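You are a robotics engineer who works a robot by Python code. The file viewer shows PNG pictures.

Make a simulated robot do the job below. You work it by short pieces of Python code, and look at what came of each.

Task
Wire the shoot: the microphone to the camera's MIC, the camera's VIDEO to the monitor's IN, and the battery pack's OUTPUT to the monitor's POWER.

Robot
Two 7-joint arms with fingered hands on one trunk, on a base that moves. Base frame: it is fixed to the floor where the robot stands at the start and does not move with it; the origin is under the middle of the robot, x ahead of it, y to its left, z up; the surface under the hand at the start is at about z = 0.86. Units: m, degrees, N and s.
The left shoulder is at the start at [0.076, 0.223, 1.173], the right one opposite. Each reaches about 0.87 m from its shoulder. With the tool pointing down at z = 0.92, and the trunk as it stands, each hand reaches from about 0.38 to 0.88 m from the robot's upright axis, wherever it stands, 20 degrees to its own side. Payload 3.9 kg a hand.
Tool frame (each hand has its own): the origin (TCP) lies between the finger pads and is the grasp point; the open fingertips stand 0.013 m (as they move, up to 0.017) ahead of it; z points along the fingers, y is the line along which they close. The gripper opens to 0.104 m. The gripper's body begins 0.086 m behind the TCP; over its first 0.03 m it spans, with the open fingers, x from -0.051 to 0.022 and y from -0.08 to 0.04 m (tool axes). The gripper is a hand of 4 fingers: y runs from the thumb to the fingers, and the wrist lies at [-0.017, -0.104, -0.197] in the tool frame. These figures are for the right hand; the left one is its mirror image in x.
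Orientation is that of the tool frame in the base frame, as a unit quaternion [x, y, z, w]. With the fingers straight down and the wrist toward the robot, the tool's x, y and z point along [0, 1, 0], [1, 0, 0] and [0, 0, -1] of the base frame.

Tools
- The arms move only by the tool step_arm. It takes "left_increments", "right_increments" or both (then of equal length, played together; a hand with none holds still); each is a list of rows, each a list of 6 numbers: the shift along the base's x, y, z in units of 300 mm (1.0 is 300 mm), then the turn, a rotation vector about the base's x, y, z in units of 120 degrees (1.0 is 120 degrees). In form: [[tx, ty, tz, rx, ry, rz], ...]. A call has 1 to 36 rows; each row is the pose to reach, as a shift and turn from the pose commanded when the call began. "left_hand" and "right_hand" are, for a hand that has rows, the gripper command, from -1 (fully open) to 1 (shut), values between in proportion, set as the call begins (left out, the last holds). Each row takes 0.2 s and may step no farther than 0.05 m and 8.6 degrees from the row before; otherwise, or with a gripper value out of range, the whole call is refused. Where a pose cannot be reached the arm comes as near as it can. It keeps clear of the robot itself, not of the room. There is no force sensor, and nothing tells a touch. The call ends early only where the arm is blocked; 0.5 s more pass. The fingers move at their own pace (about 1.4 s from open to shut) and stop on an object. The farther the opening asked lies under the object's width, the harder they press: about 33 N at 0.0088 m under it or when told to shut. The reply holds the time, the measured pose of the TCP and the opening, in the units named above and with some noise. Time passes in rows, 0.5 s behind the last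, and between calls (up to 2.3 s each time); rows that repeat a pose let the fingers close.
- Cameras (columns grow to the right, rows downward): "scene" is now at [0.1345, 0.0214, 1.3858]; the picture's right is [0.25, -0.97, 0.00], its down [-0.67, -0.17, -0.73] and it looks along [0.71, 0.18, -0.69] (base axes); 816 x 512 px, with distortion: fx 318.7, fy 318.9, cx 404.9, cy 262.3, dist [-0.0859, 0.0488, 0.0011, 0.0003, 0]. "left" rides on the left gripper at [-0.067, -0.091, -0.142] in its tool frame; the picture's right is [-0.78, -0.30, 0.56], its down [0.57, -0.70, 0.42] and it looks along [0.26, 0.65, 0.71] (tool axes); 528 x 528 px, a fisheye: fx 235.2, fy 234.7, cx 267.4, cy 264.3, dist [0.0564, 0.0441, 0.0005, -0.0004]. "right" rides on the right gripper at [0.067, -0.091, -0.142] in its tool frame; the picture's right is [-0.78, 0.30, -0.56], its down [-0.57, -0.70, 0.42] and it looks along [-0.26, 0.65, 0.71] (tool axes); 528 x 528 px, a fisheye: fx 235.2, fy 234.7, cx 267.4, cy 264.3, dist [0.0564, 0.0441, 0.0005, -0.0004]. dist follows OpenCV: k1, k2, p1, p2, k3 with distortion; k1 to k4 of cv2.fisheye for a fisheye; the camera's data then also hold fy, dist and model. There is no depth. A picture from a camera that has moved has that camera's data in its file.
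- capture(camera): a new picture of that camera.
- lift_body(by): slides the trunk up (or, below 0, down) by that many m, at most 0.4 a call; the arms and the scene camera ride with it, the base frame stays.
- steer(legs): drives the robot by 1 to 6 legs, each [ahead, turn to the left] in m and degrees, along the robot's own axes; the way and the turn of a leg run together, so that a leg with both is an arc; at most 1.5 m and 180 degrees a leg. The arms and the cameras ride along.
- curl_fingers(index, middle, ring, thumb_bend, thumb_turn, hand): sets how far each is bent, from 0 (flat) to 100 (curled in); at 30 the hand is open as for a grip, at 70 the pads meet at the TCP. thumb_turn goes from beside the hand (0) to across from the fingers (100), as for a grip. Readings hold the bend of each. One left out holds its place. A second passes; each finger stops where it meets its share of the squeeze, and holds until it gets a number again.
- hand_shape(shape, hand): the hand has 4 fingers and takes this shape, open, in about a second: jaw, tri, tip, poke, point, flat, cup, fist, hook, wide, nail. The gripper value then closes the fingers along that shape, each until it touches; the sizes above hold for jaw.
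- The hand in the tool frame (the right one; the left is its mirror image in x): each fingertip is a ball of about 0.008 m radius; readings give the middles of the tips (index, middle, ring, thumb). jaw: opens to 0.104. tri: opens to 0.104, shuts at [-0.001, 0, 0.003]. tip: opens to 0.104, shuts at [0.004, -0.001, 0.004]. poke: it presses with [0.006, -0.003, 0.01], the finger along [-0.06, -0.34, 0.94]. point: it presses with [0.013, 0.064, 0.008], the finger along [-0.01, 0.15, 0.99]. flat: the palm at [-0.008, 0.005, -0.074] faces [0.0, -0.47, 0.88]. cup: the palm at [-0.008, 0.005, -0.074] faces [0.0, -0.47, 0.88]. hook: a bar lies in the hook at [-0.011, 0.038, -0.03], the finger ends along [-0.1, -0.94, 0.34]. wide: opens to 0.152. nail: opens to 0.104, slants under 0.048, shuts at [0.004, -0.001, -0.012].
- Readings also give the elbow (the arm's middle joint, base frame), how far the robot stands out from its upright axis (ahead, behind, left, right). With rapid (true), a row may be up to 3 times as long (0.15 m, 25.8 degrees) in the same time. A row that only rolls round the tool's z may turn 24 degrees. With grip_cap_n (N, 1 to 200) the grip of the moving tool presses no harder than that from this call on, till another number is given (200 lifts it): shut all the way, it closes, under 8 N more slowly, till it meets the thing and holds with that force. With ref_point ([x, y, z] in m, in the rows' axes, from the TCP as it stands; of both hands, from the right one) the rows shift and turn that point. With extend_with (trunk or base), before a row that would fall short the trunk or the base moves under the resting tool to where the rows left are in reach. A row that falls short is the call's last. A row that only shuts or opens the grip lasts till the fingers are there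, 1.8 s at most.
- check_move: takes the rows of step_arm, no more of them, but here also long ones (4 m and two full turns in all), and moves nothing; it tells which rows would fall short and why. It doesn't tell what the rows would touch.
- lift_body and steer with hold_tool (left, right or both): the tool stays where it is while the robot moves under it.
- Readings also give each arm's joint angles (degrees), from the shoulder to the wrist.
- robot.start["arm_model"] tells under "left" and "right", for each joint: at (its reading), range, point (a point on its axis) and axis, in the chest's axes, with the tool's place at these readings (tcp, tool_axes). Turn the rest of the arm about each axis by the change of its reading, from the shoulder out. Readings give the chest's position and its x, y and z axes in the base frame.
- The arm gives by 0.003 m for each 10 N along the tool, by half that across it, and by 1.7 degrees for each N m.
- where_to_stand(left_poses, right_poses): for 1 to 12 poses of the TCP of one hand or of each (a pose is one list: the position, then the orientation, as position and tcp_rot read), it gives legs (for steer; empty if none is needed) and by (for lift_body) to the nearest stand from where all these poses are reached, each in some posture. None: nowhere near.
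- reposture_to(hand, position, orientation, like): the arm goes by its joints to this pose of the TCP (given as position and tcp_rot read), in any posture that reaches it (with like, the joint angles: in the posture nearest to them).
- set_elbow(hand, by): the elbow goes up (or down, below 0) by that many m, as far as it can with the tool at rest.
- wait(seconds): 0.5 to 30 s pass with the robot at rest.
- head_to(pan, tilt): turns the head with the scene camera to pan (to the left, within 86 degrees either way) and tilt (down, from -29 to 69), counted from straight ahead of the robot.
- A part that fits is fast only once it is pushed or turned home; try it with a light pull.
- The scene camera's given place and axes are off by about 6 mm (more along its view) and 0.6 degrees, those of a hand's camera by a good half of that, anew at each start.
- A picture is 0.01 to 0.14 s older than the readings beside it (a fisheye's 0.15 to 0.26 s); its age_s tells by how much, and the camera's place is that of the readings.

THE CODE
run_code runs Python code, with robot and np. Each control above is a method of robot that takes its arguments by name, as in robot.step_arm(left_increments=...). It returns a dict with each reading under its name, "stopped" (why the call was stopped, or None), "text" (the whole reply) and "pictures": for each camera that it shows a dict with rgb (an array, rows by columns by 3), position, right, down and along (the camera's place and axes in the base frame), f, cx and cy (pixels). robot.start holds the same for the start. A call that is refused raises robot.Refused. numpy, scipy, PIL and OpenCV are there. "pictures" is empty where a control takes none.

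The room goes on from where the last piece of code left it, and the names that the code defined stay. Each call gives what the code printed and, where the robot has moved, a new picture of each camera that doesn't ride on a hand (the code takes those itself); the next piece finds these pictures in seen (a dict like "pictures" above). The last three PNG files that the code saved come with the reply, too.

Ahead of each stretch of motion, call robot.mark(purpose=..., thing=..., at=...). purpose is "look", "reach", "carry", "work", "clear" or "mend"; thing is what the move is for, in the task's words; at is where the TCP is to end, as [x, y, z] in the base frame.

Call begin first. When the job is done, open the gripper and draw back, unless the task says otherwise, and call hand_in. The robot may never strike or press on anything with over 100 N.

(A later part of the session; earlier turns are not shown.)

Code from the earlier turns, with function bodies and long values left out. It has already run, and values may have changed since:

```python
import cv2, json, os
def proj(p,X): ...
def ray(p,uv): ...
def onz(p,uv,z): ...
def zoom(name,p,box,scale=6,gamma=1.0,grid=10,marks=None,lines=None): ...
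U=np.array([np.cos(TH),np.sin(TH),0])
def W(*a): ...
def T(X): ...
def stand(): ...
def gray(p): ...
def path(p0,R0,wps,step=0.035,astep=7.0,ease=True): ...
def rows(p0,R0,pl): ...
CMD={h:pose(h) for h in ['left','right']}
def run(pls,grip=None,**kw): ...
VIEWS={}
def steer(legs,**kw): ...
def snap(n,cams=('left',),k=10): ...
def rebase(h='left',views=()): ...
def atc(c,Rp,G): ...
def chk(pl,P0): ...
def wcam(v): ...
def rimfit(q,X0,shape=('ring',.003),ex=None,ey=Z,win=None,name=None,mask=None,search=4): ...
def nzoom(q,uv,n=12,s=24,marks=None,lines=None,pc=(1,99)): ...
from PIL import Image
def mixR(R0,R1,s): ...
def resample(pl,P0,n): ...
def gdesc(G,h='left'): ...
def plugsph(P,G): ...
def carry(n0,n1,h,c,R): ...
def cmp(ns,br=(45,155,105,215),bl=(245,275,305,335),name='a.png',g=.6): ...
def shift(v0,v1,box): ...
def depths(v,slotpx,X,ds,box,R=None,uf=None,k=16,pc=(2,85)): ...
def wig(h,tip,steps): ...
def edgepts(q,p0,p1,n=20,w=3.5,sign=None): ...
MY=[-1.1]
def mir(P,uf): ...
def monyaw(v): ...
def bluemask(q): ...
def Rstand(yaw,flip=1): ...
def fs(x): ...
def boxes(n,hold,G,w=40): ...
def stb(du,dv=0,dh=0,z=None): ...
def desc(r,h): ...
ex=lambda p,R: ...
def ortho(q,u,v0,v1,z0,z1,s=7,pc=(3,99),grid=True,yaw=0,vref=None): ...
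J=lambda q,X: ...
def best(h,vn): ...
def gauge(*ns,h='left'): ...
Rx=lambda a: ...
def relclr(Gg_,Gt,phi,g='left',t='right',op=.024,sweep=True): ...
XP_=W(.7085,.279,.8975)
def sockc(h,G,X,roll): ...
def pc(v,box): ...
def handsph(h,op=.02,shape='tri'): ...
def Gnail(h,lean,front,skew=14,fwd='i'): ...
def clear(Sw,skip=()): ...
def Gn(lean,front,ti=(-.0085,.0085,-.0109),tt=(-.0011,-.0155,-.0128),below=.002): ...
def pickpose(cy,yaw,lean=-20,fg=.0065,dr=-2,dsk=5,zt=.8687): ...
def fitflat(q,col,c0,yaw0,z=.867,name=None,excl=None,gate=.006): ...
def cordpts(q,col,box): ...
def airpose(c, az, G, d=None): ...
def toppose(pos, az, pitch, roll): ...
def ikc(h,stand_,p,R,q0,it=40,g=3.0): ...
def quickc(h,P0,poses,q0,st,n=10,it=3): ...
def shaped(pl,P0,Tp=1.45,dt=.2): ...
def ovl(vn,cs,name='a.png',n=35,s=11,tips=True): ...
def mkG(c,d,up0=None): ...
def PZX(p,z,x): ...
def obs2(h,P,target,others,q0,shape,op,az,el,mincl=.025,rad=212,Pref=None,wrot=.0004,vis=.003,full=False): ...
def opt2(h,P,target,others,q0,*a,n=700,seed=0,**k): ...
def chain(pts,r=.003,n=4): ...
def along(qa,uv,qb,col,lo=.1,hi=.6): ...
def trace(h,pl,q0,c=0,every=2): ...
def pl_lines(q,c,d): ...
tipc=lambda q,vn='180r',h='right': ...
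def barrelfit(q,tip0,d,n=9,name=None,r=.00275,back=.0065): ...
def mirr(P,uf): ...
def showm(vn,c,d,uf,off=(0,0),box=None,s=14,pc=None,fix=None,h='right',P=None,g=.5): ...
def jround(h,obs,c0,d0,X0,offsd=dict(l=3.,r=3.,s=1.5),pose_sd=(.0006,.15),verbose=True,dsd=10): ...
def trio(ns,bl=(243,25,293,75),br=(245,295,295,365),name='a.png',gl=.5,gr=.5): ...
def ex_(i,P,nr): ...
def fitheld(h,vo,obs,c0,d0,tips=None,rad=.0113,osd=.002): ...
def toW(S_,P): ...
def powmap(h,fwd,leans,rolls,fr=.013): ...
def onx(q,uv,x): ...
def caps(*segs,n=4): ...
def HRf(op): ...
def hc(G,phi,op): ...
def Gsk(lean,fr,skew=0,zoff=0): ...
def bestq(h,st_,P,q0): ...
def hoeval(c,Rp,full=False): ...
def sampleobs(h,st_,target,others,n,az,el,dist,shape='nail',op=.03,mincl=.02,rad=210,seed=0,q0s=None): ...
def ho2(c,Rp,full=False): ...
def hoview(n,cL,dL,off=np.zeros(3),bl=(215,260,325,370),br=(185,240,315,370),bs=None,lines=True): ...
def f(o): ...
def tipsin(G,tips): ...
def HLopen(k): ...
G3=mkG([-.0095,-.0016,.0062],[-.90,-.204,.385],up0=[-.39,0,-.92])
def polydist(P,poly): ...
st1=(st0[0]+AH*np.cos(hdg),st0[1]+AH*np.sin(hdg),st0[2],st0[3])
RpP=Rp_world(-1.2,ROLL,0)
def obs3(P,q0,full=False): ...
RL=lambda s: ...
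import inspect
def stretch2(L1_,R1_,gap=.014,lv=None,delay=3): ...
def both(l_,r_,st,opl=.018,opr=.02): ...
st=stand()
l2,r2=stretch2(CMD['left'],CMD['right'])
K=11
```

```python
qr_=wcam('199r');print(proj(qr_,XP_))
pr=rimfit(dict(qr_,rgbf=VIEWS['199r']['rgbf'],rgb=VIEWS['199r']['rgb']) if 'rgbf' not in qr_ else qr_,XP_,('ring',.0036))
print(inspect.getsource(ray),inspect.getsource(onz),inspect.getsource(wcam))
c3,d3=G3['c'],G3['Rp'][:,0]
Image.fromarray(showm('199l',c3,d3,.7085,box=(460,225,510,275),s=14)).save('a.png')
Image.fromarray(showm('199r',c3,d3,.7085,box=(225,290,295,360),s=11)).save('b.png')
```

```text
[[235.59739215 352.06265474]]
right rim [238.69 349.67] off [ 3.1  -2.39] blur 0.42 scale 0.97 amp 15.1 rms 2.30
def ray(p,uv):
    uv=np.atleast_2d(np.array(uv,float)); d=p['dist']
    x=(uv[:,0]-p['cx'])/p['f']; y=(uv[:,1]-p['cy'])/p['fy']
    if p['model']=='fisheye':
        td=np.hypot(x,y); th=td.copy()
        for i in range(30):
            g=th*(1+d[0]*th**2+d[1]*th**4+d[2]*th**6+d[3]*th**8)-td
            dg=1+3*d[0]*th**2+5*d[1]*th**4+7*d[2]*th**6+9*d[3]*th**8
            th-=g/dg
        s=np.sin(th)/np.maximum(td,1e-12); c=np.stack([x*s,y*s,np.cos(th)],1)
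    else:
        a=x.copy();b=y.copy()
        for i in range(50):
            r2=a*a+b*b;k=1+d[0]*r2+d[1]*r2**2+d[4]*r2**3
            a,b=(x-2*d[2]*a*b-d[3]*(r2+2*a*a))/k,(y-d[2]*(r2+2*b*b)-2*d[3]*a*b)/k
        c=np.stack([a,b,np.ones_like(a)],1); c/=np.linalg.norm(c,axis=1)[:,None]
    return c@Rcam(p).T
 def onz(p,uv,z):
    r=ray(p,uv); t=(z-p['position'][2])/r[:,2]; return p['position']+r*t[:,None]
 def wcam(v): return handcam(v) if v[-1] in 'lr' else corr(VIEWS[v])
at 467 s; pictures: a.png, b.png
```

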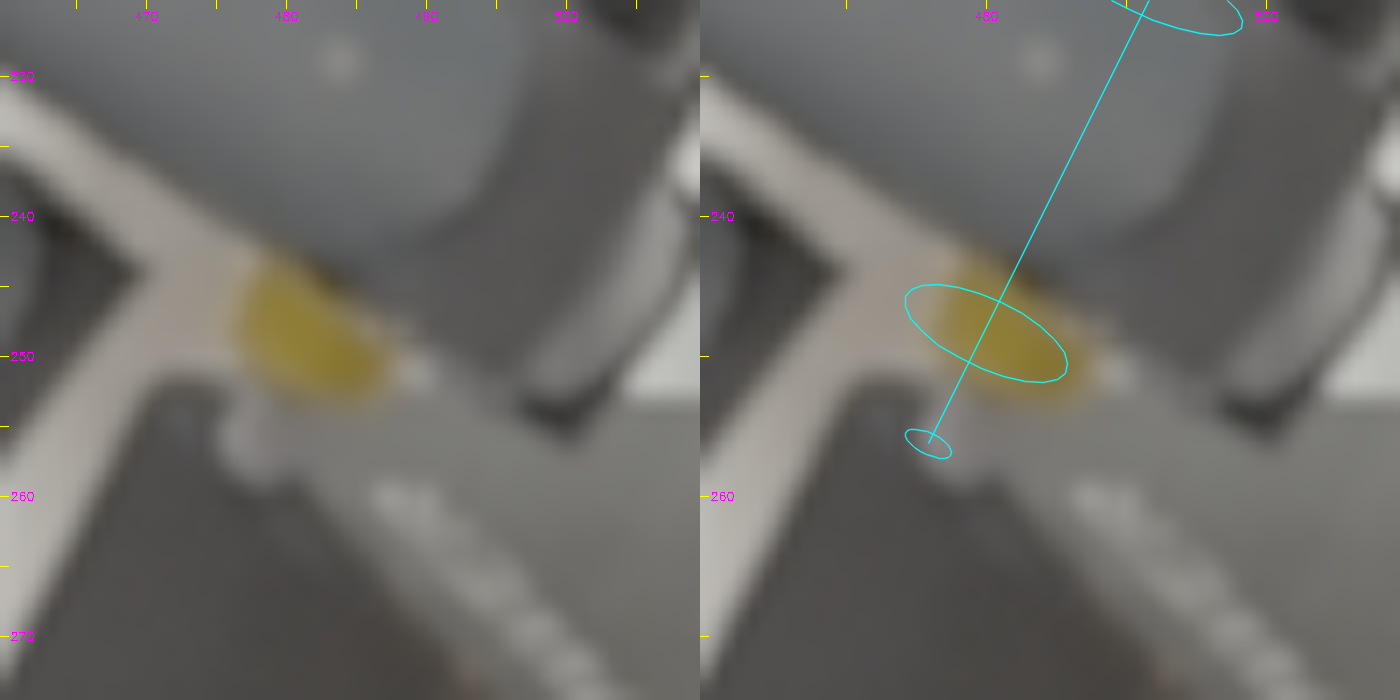

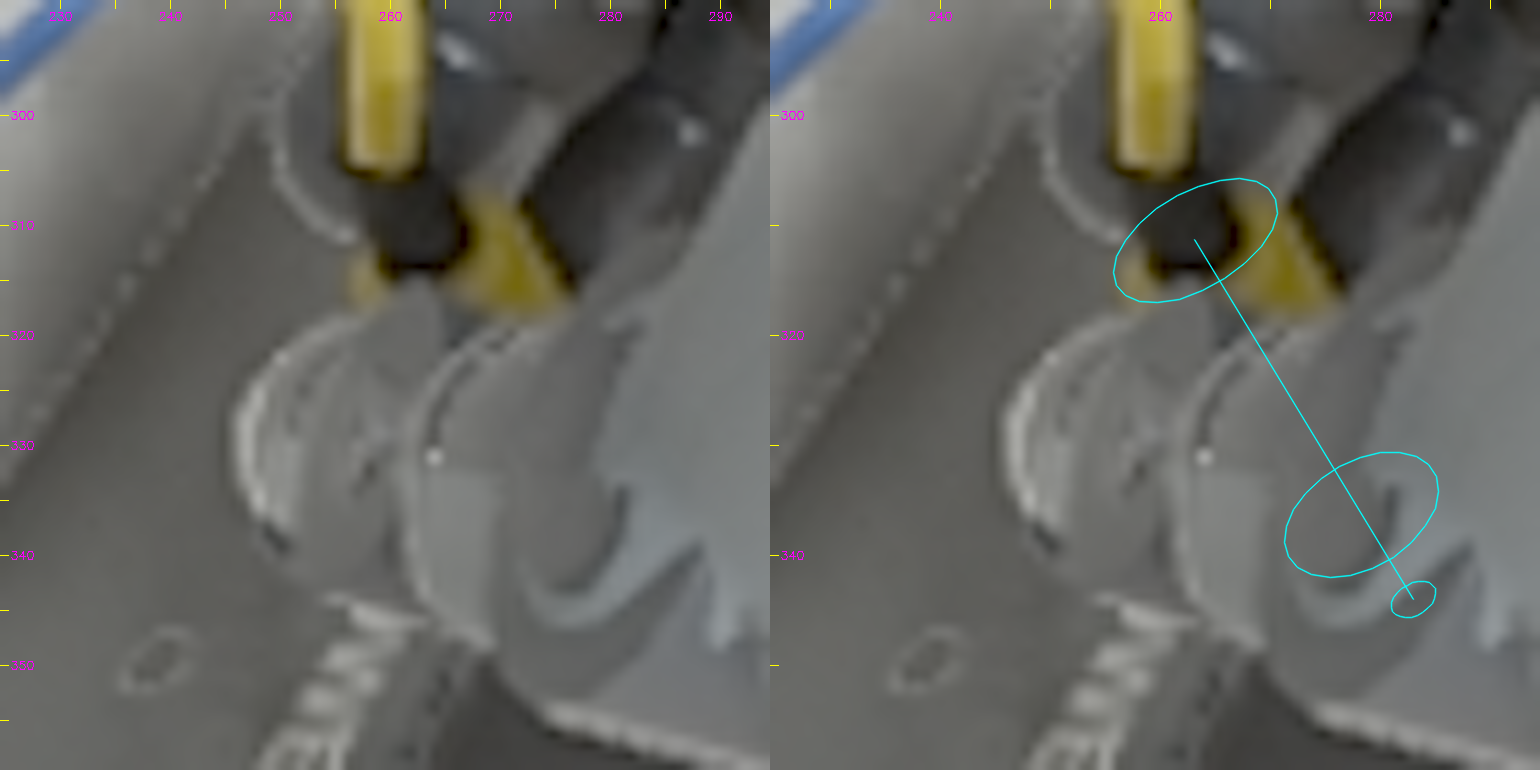

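```python
print(T(onz(qr_,pr,.8975)),T(qr_['position']),T(ray(qr_,pr)))
for u_ in(.706,.7085,.711):
    rr=T(ray(qr_,pr))[0];p0=T(qr_['position']);print(p0+rr*(u_-p0[0])/rr[0])
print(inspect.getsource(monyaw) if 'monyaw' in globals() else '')
print([k for k in VIEWS if k[-1]=='r'][-12:])
# monitor corners
Image.fromarray(zoom(None,VIEWS['199r'],(185,280,300,400),9,.6,grid=5)).save('a.png')
```

```text
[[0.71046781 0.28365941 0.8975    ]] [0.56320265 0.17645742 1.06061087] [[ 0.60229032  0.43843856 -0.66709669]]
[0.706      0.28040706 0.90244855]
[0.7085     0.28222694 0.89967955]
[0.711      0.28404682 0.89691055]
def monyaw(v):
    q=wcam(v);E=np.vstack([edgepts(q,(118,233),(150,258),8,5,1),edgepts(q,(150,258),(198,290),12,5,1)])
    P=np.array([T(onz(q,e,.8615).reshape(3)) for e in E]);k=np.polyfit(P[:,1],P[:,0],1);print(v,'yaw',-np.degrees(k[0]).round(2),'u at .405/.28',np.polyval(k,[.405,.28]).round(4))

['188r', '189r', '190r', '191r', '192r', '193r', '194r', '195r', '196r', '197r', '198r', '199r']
at 467 s; pictures: a.png
```

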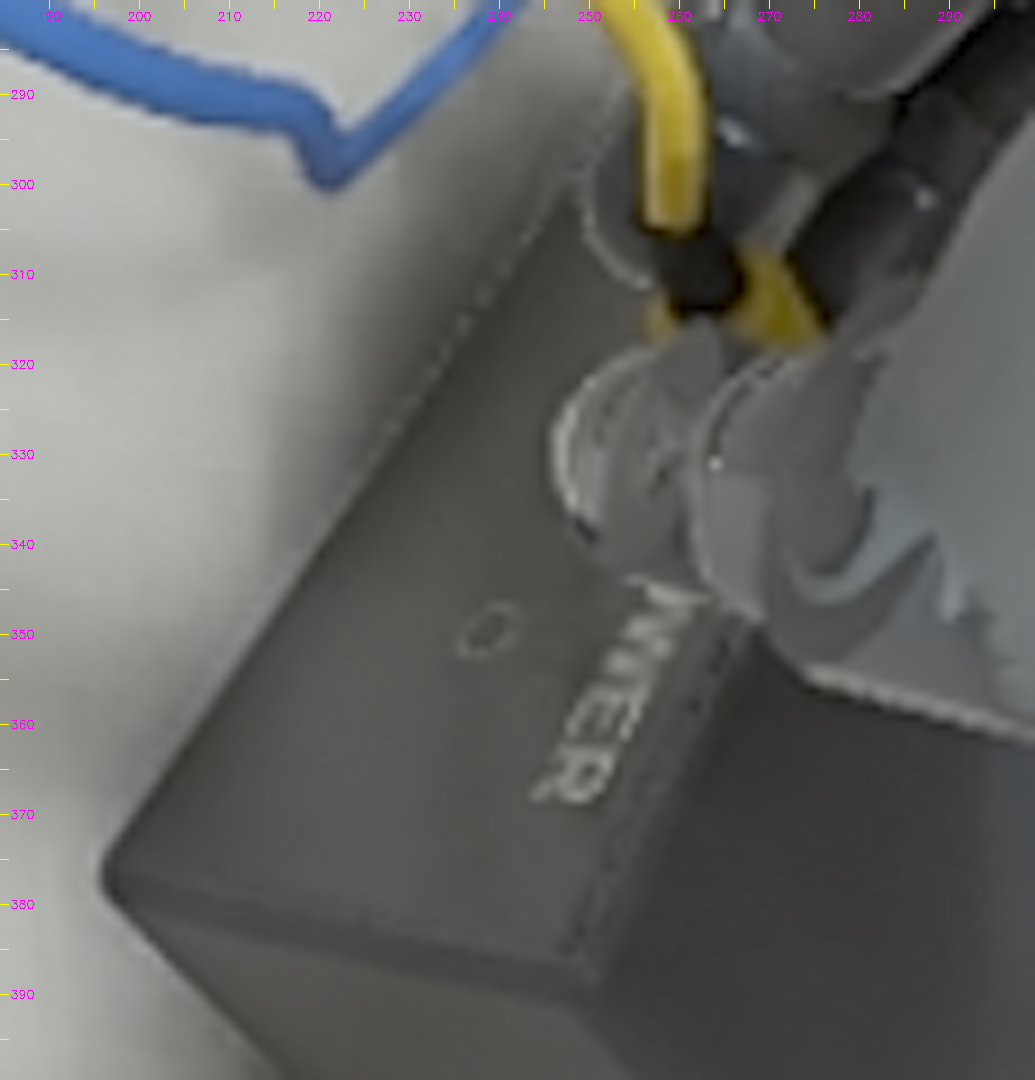

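```python
E=np.array([(199.5,370),(208,357.5),(218,343),(228,328),(238,313),(245,302)])
print(T(onz(qr_,E,.8615)).round(4))
XPold=XP_.copy();XP_=W(.710,.2833,.898);dX=XP_-XPold
def shifted(pl,d,n0=3): return [(p+d*min(1,(i+1)/n0),R) for i,(p,R) in enumerate(pl)]
l3=shifted(l2[K:],dX*[1,1,0],5);r3=shifted(r2[K:],dX,3)
# ease in from rest
r3=path(*CMD['right'],[r3[-1]],step=.018);l3=path(*CMD['left'],[l3[1],l3[3],l3[-1]],step=.02,astep=5)
n=max(len(l3),len(r3));print(len(l3),len(r3));l3=l3+[l3[-1]]*(n-len(l3));r3=r3+[r3[-1]]*(n-len(r3))
SL,SR=both(l3,r3,st)
```

```text
[[0.7102 0.2528 0.8615]
 [0.7105 0.2697 0.8615]
 [0.7109 0.2909 0.8615]
 [0.711  0.3143 0.8615]
 [0.7112 0.3401 0.8615]
 [0.7108 0.3603 0.8615]]
9 6
left 9 rows err 0.0000 margin 35 q [  33.   28.  -35.   88.   99.  -22. -116.] elbow [0.32 0.64 1.11] {'camhandle': (0.019, 8, 33), 'screen': (0.018, 8, 6)}
right 9 rows err 0.0000 margin 62 q [ 48.  39. -64.  66. -74.  42.  83.] elbow [ 0.36 -0.03  1.17] {'bat': (0.02, 8, 27)}
L-R [0.086, 0.083, 0.079, 0.074, 0.066, 0.059, 0.047, 0.037, 0.032]
at 467 s; pictures: none, as the robot has not moved
```

```python
r=run({'left':l3,'right':r3})
snap('200',('scene','left','right'))
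MY[0]=-.9
Image.fromarray(zoom(None,VIEWS['200r'],(160,200,400,440),4,.5,grid=20)).save('a.png')
Image.fromarray(zoom(None,VIEWS['200l'],(380,150,528,330),6,.5,grid=20)).save('b.png')
pl_=proj(wcam('200l'),XP_)[0];print(pl_)
Image.fromarray(showm('200l',c3,d3,.710,box=(int(pl_[0])-25,int(pl_[1])-40,int(pl_[0])+30,int(pl_[1])+25),s=14)).save('c.png')
```

```text
left t 469.6 uvz [0.7563 0.2849 1.0367] err mm [ 1.1  1.3 -0.7] rot err [-0.19  0.08 -0.11] open 0.0186 q [32.9, 26.5, -33.9, 86.7, 98.4, -23.3, -116.6] elbow [0.32 0.64 1.1 ] chest z 1.311
right t 469.6 uvz [0.6635 0.2809 0.9006] err mm [ 1.8 -1.9  0.6] rot err [ 0.16 -0.14 -0.11] open 0.0033 q [48.2, 38.9, -64.0, 65.7, -74.2, 42.0, 82.5] elbow [ 0.36 -0.03  1.17] chest z 1.311
["left joints allow a turn about the tool's z of: [270.0, -70.0]", "right joints allow a turn about the tool's z of: [30.0, -40.0]"]
[467.06770427 241.69854233]
at 470 s; pictures: scene, a.png, b.png, c.png
```

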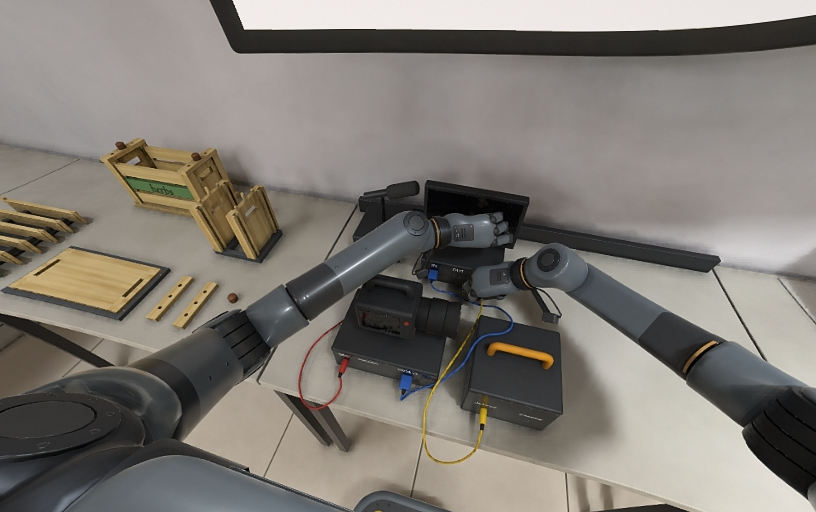

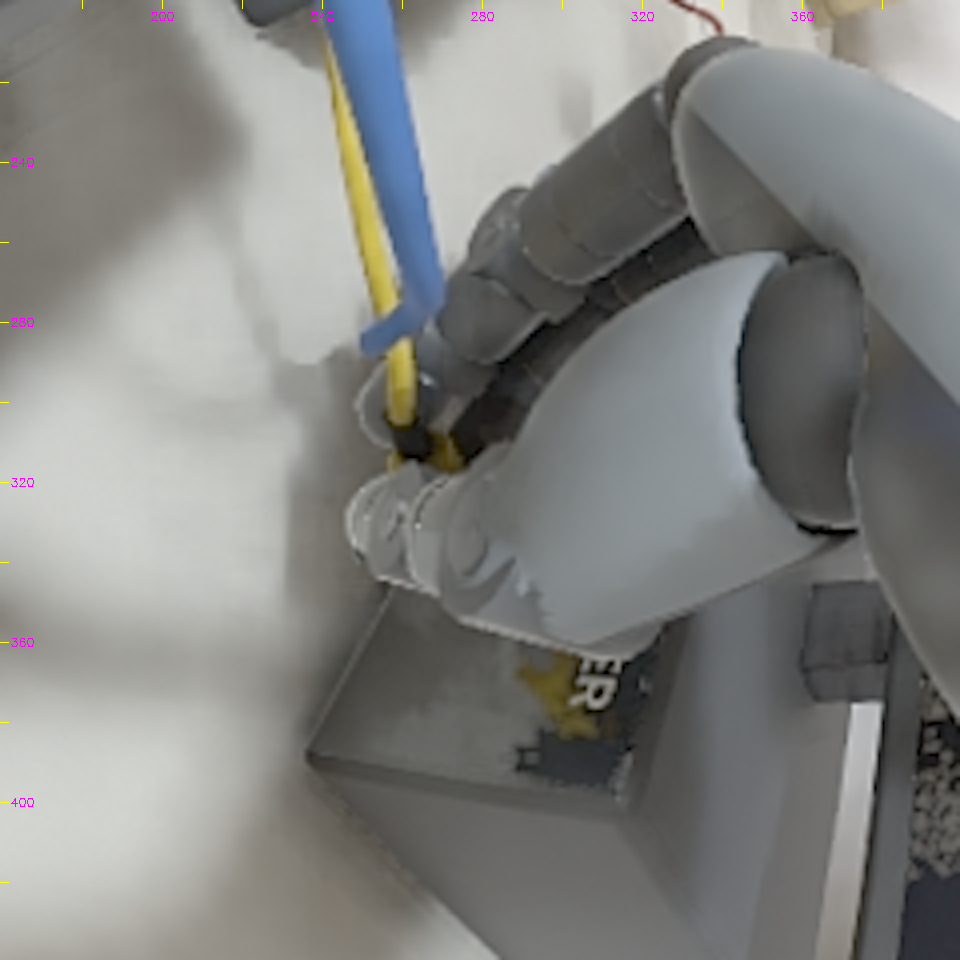

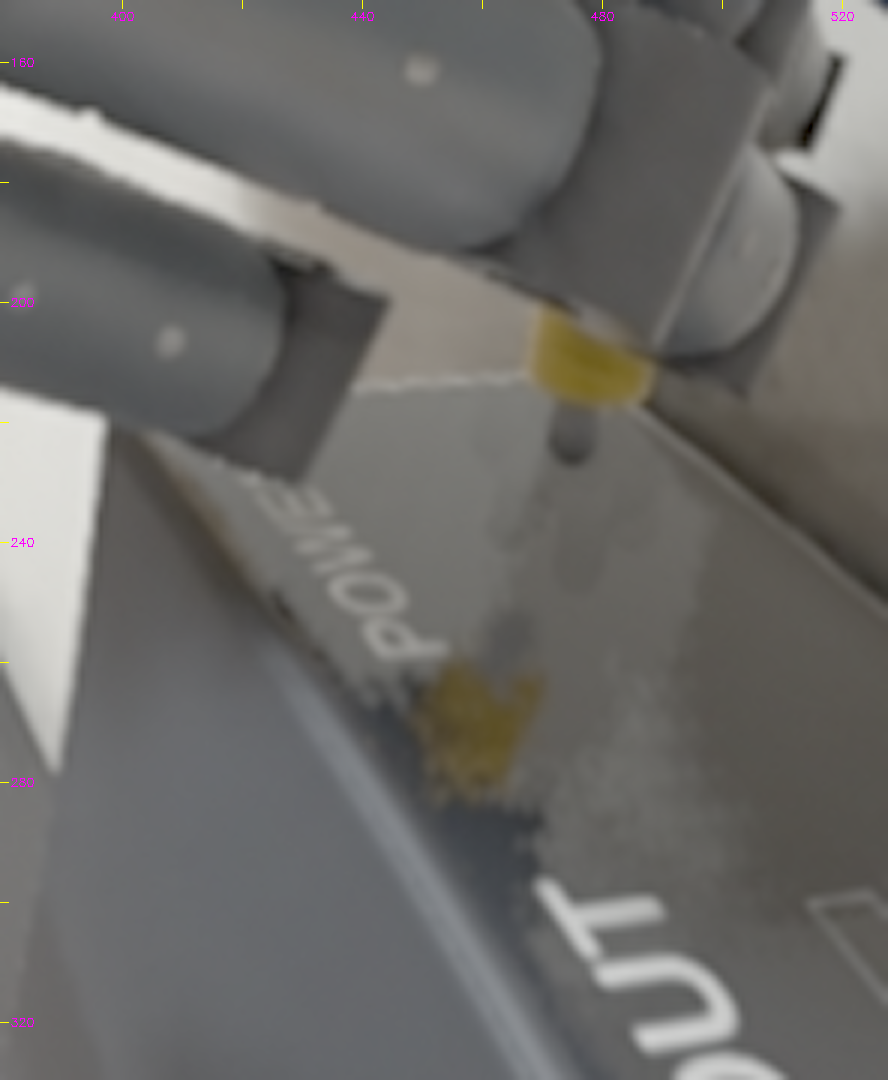

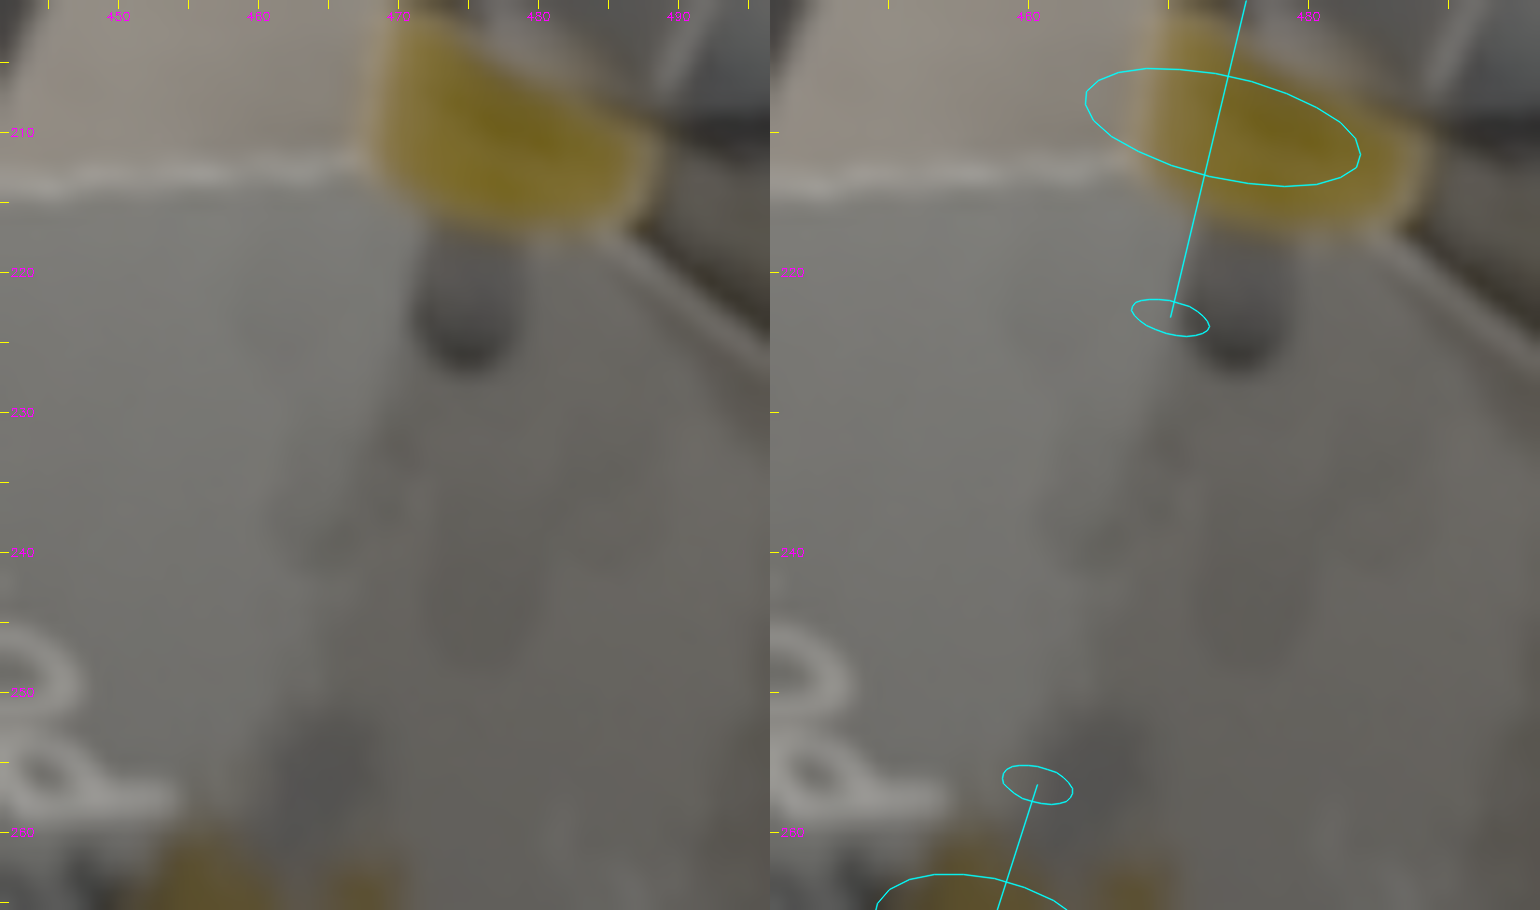

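```python
snap('201',('left',),k=40)
q=VIEWS['201l']
Image.fromarray(np.hstack([nzoom(q,(469,241),12,32,pc=(1,99)),nzoom(q,(462,243),30,13,pc=(10,80))[:768,:768]])).save('a.png')
g=gray(q);from scipy.ndimage import gaussian_filter
hp=gaussian_filter(g,.7)-gaussian_filter(g,2.5)
p=dict(q);p['rgbf']=np.repeat(np.clip(128+hp*60,0,255)[...,None],3,2);p['rgb']=p['rgbf'].astype(np.uint8)
Image.fromarray(zoom(None,p,(440,210,500,270),16,1,grid=5)).save('b.png')
```

```text
at 470 s; pictures: a.png, b.png
```

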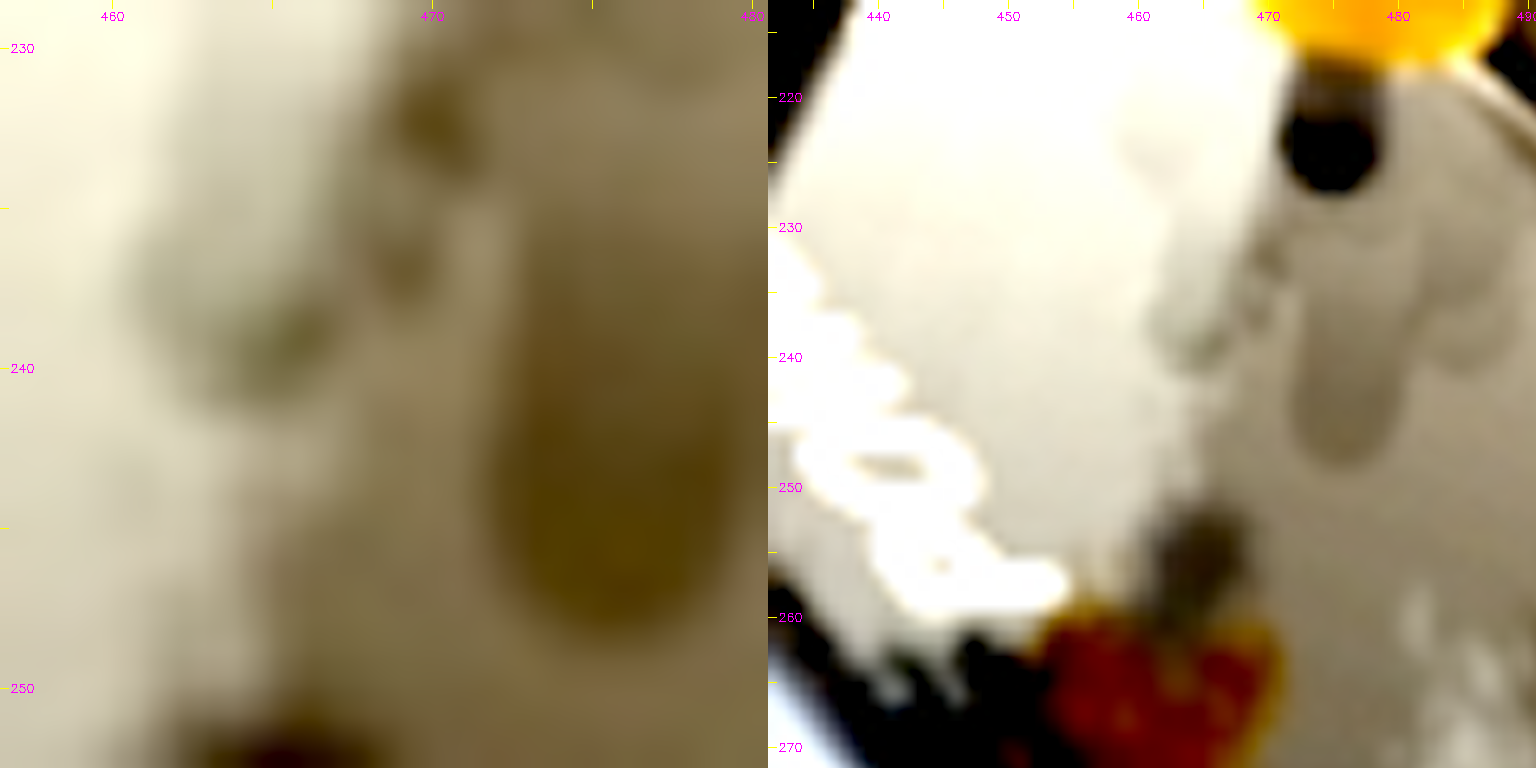

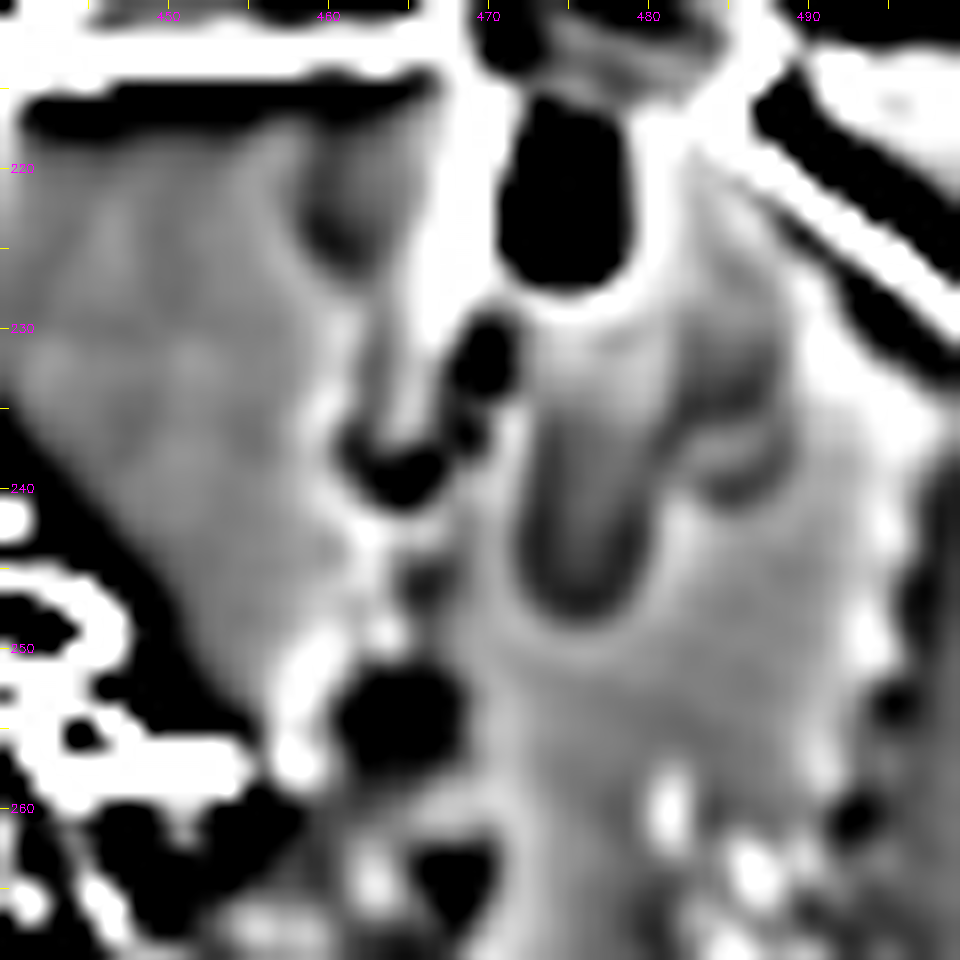

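```python
# which earlier views see POWER well (monitor already moved)?
out=[]
for k,V_ in VIEWS.items():
    if k[-1] in 'lr':
        try:
            q=wcam(k);p=proj(q,XP_)[0];d=XP_-q['position'];D=np.linalg.norm(d)
            if D<.33 and np.hypot(p[0]-267,p[1]-264)<255 and T(d)[0]/D>.35: out.append((k,round(D,3),round(T(d)[0]/D,2),p.round().tolist()))
        except Exception as ex: pass
print(out)
```

```text
[('92l', np.float64(0.287), np.float64(0.54), [430.0, 172.0]), ('93l', np.float64(0.26), np.float64(0.44), [432.0, 131.0]), ('94l', np.float64(0.26), np.float64(0.44), [432.0, 131.0]), ('95l', np.float64(0.26), np.float64(0.44), [432.0, 131.0]), ('96l', np.float64(0.251), np.float64(0.59), [470.0, 147.0]), ('97l', np.float64(0.251), np.float64(0.59), [469.0, 147.0]), ('98l', np.float64(0.251), np.float64(0.59), [471.0, 148.0]), ('99l', np.float64(0.251), np.float64(0.59), [471.0, 148.0]), ('100l', np.float64(0.251), np.float64(0.59), [470.0, 147.0]), ('101l', np.float64(0.251), np.float64(0.59), [470.0, 147.0]), ('102l', np.float64(0.283), np.float64(0.47), [271.0, 305.0]), ('102r', np.float64(0.19), np.float64(0.43), [167.0, 246.0]), ('103l', np.float64(0.283), np.float64(0.38), [220.0, 256.0]), ('103r', np.float64(0.19), np.float64(0.44), [168.0, 245.0]), ('104l', np.float64(0.283), np.float64(0.38), [220.0, 256.0]), ('104r', np.float64(0.19), np.float64(0.44), [168.0, 245.0]), ('105l', np.float64(0.283), np.float64(0.38), [220.0, 256.0]), ('105r', np.float64(0.219), np.float64(0.38), [169.0, 268.0]), ('106l', np.float64(0.283), np.float64(0.38), [220.0, 256.0]), ('106r', np.float64(0.219), np.float64(0.38), [169.0, 268.0]), ('107l', np.float64(0.285), np.float64(0.4), [218.0, 260.0]), ('107r', np.float64(0.189), np.float64(0.43), [167.0, 244.0]), ('108l',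 np.float64(0.285), np.float64(0.4), [218.0, 260.0]), ('108r', np.float64(0.189), np.float64(0.43), [167.0, 244.0]), ('109l', np.float64(0.266), np.float64(0.47), [206.0, 254.0]), ('109r', np.float64(0.189), np.float64(0.44), [167.0, 244.0]), ('110l', np.float64(0.267), np.float64(0.46), [204.0, 255.0]), ('110r', np.float64(0.189), np.float64(0.44), [167.0, 244.0]), ('111l', np.float64(0.267), np.float64(0.46), [204.0, 256.0]), ('111r', np.float64(0.19), np.float64(0.43), [166.0, 244.0]), ('112l', np.float64(0.281), np.float64(0.45), [228.0, 261.0]), ('112r', np.float64(0.19), np.float64(0.43), [166.0, 244.0]), ('113l', np.float64(0.265), np.float64(0.49), [211.0, 254.0]), ('113r', np.float64(0.19), np.float64(0.43), [166.0, 244.0]), ('114l', np.float64(0.265), np.float64(0.49), [211.0, 254.0]), ('114r', np.float64(0.19), np.float64(0.43), [166.0, 244.0]), ('115l', np.float64(0.277), np.float64(0.48), [233.0, 261.0]), ('115r', np.float64(0.19), np.float64(0.43), [166.0, 244.0]), ('116l', np.float64(0.276), np.float64(0.37), [198.0, 284.0]), ('116r', np.float64(0.19), np.float64(0.43), [166.0, 244.0]), ('117l', np.float64(0.272), np.float64(0.37), [199.0, 280.0]), ('117r', np.float64(0.19), np.float64(0.43), [166.0, 244.0]), ('118l', np.float64(0.27), np.float64(0.36), [201.0, 277.0]), ('118r', np.float64(0.19), np.float64(0.43), [166.0, 244.0]), ('119l', np.float64(0.27), np.float64(0.35), [200.0, 275.0]), ('119r', np.float64(0.19), np.float64(0.44), [167.0, 244.0]), ('120r', np.float64(0.19), np.float64(0.44), [167.0, 244.0]), ('121l', np.float64(0.269), np.float64(0.35), [200.0, 274.0]), ('121r', np.float64(0.189), np.float64(0.44), [167.0, 244.0]), ('122r', np.float64(0.19), np.float64(0.44), [167.0, 244.0]), ('123r', np.float64(0.19), np.float64(0.44), [167.0, 244.0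]), ('124r', np.float64(0.189), np.float64(0.44), [166.0, 244.0]), ('125r', np.float64(0.189), np.float64(0.44), [166.0, 244.0]), ('126l', np.float64(0.273), np.float64(0.47), [209.0, 246.0]), ('126r', np.float64(0.189), np.float64(0.44), [167.0, 244.0]), ('127l', np.float64(0.287), np.float64(0.46), [231.0, 253.0]), ('127r', np.float64(0.189), np.float64(0.44), [166.0, 244.0]), ('128l', np.float64(0.277), np.float64(0.46), [393.0, 126.0]), ('129l', np.float64(0.277), np.float64(0.47), [394.0, 126.0]), ('130l', np.float64(0.277), np.float64(0.47), [393.0, 126.0]), ('131l', np.float64(0.277), np.float64(0.47), [394.0, 126.0]), ('132l', np.float64(0.277), np.float64(0.47), [394.0, 126.0]), ('133l', np.float64(0.289), np.float64(0.49), [434.0, 194.0]), ('134l', np.float64(0.284), np.float64(0.42), [422.0, 183.0]), ('135l', np.float64(0.282), np.float64(0.43), [420.0, 181.0]), ('136l', np.float64(0.282), np.float64(0.42), [420.0, 180.0]), ('137l', np.float64(0.291), np.float64(0.39), [213.0, 267.0]), ('137r', np.float64(0.19), np.float64(0.44), [166.0, 244.0]), ('138l', np.float64(0.291), np.float64(0.39), [213.0, 267.0]), ('138r', np.float64(0.19), np.float64(0.44), [166.0, 244.0]), ('139l', np.float64(0.29), np.float64(0.38), [215.0, 265.0]), ('139r', np.float64(0.19), np.float64(0.44), [166.0, 244.0]), ('140l', np.float64(0.287), np.float64(0.36), [217.0, 262.0]), ('140r', np.float64(0.191), np.float64(0.44), [166.0, 245.0]), ('141l', np.float64(0.285), np.float64(0.35), [218.0, 261.0]), ('141r', np.float64(0.191), np.float64(0.44), [166.0, 244.0]), ('142r', np.float64(0.191), np.float64(0.44), [167.0, 244.0]), ('143r', np.float64(0.191), np.float64(0.44), [167.0, 244.0]), ('144r', np.float64(0.189), np.float64(0.43), [165.0, 245.0]), ('145r', np.float64(0.191), np.float64(0.44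), [167.0, 244.0]), ('146r', np.float64(0.189), np.float64(0.43), [164.0, 244.0]), ('147l', np.float64(0.317), np.float64(0.52), [446.0, 198.0]), ('150l', np.float64(0.318), np.float64(0.52), [446.0, 199.0]), ('151l', np.float64(0.264), np.float64(0.45), [433.0, 165.0]), ('152l', np.float64(0.264), np.float64(0.45), [434.0, 163.0]), ('153l', np.float64(0.264), np.float64(0.45), [434.0, 163.0]), ('199l', np.float64(0.325), np.float64(0.4), [514.0, 273.0]), ('199r', np.float64(0.244), np.float64(0.6), [239.0, 350.0]), ('200l', np.float64(0.181), np.float64(0.46), [467.0, 242.0]), ('200r', np.float64(0.204), np.float64(0.7), [289.0, 352.0]), ('201l', np.float64(0.181), np.float64(0.46), [467.0, 242.0])]
at 470 s; pictures: none, as the robot has not moved
```

```python
vs=['199r','200r','201l','199l','144r','153l']
ims=[]
for v in vs:
    q=wcam(v);im=ortho(q,.7105,.36,.24,.865,.937,s=6,pc=(3,99.5),yaw=-.8,vref=.283);cv2.putText(im,v,(600,400),0,.8,(0,255,0),2);ims.append(im)
Image.fromarray(np.vstack([np.hstack(ims[i:i+2]) for i in(0,2,4)])).save('a.png')
```

```text
at 470 s; pictures: a.png
```

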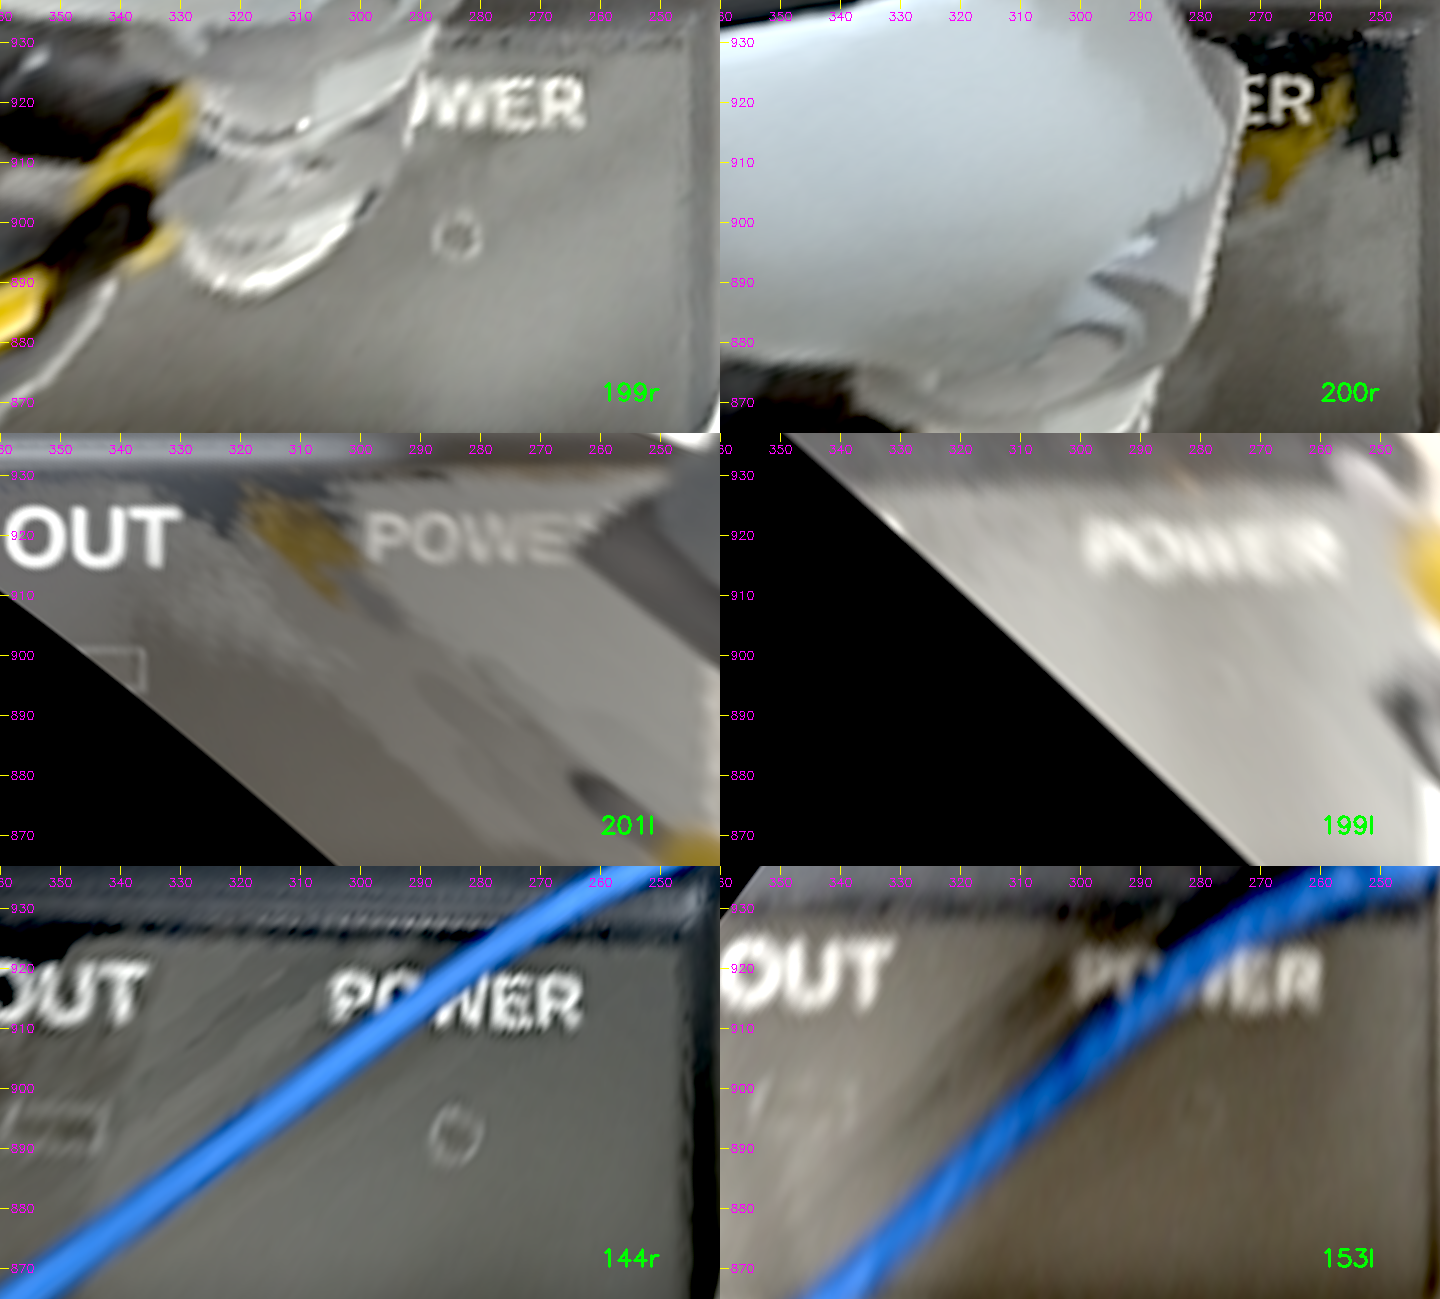

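```python
ims=[]
for v,v0,z0 in [('199r',.3165,.8855),('144r',.3165,.880),('201l',.3105,.8855),('199l',.3105,.8835)]:
    q=wcam(v);im=ortho(q,.7105,v0,v0-.064,z0,z0+.044,s=12,pc=(3,99.5),yaw=-.8,vref=.283);cv2.putText(im,v,(600,500),0,.8,(0,255,0),2);ims.append(im[:528,:768])
Image.fromarray(np.vstack([np.hstack(ims[i:i+2]) for i in(0,2)])).save('a.png')
q=VIEWS['201l']
Image.fromarray(np.hstack([nzoom(q,(476,217),14,27),nzoom(q,(463,260),14,27)])).save('b.png')
Image.fromarray(np.hstack([nzoom(VIEWS['199r'],(264,311),12,30),nzoom(VIEWS['200r'],(264,311),12,30)])).save('c.png')
```

```text
at 470 s; pictures: a.png, b.png, c.png
```

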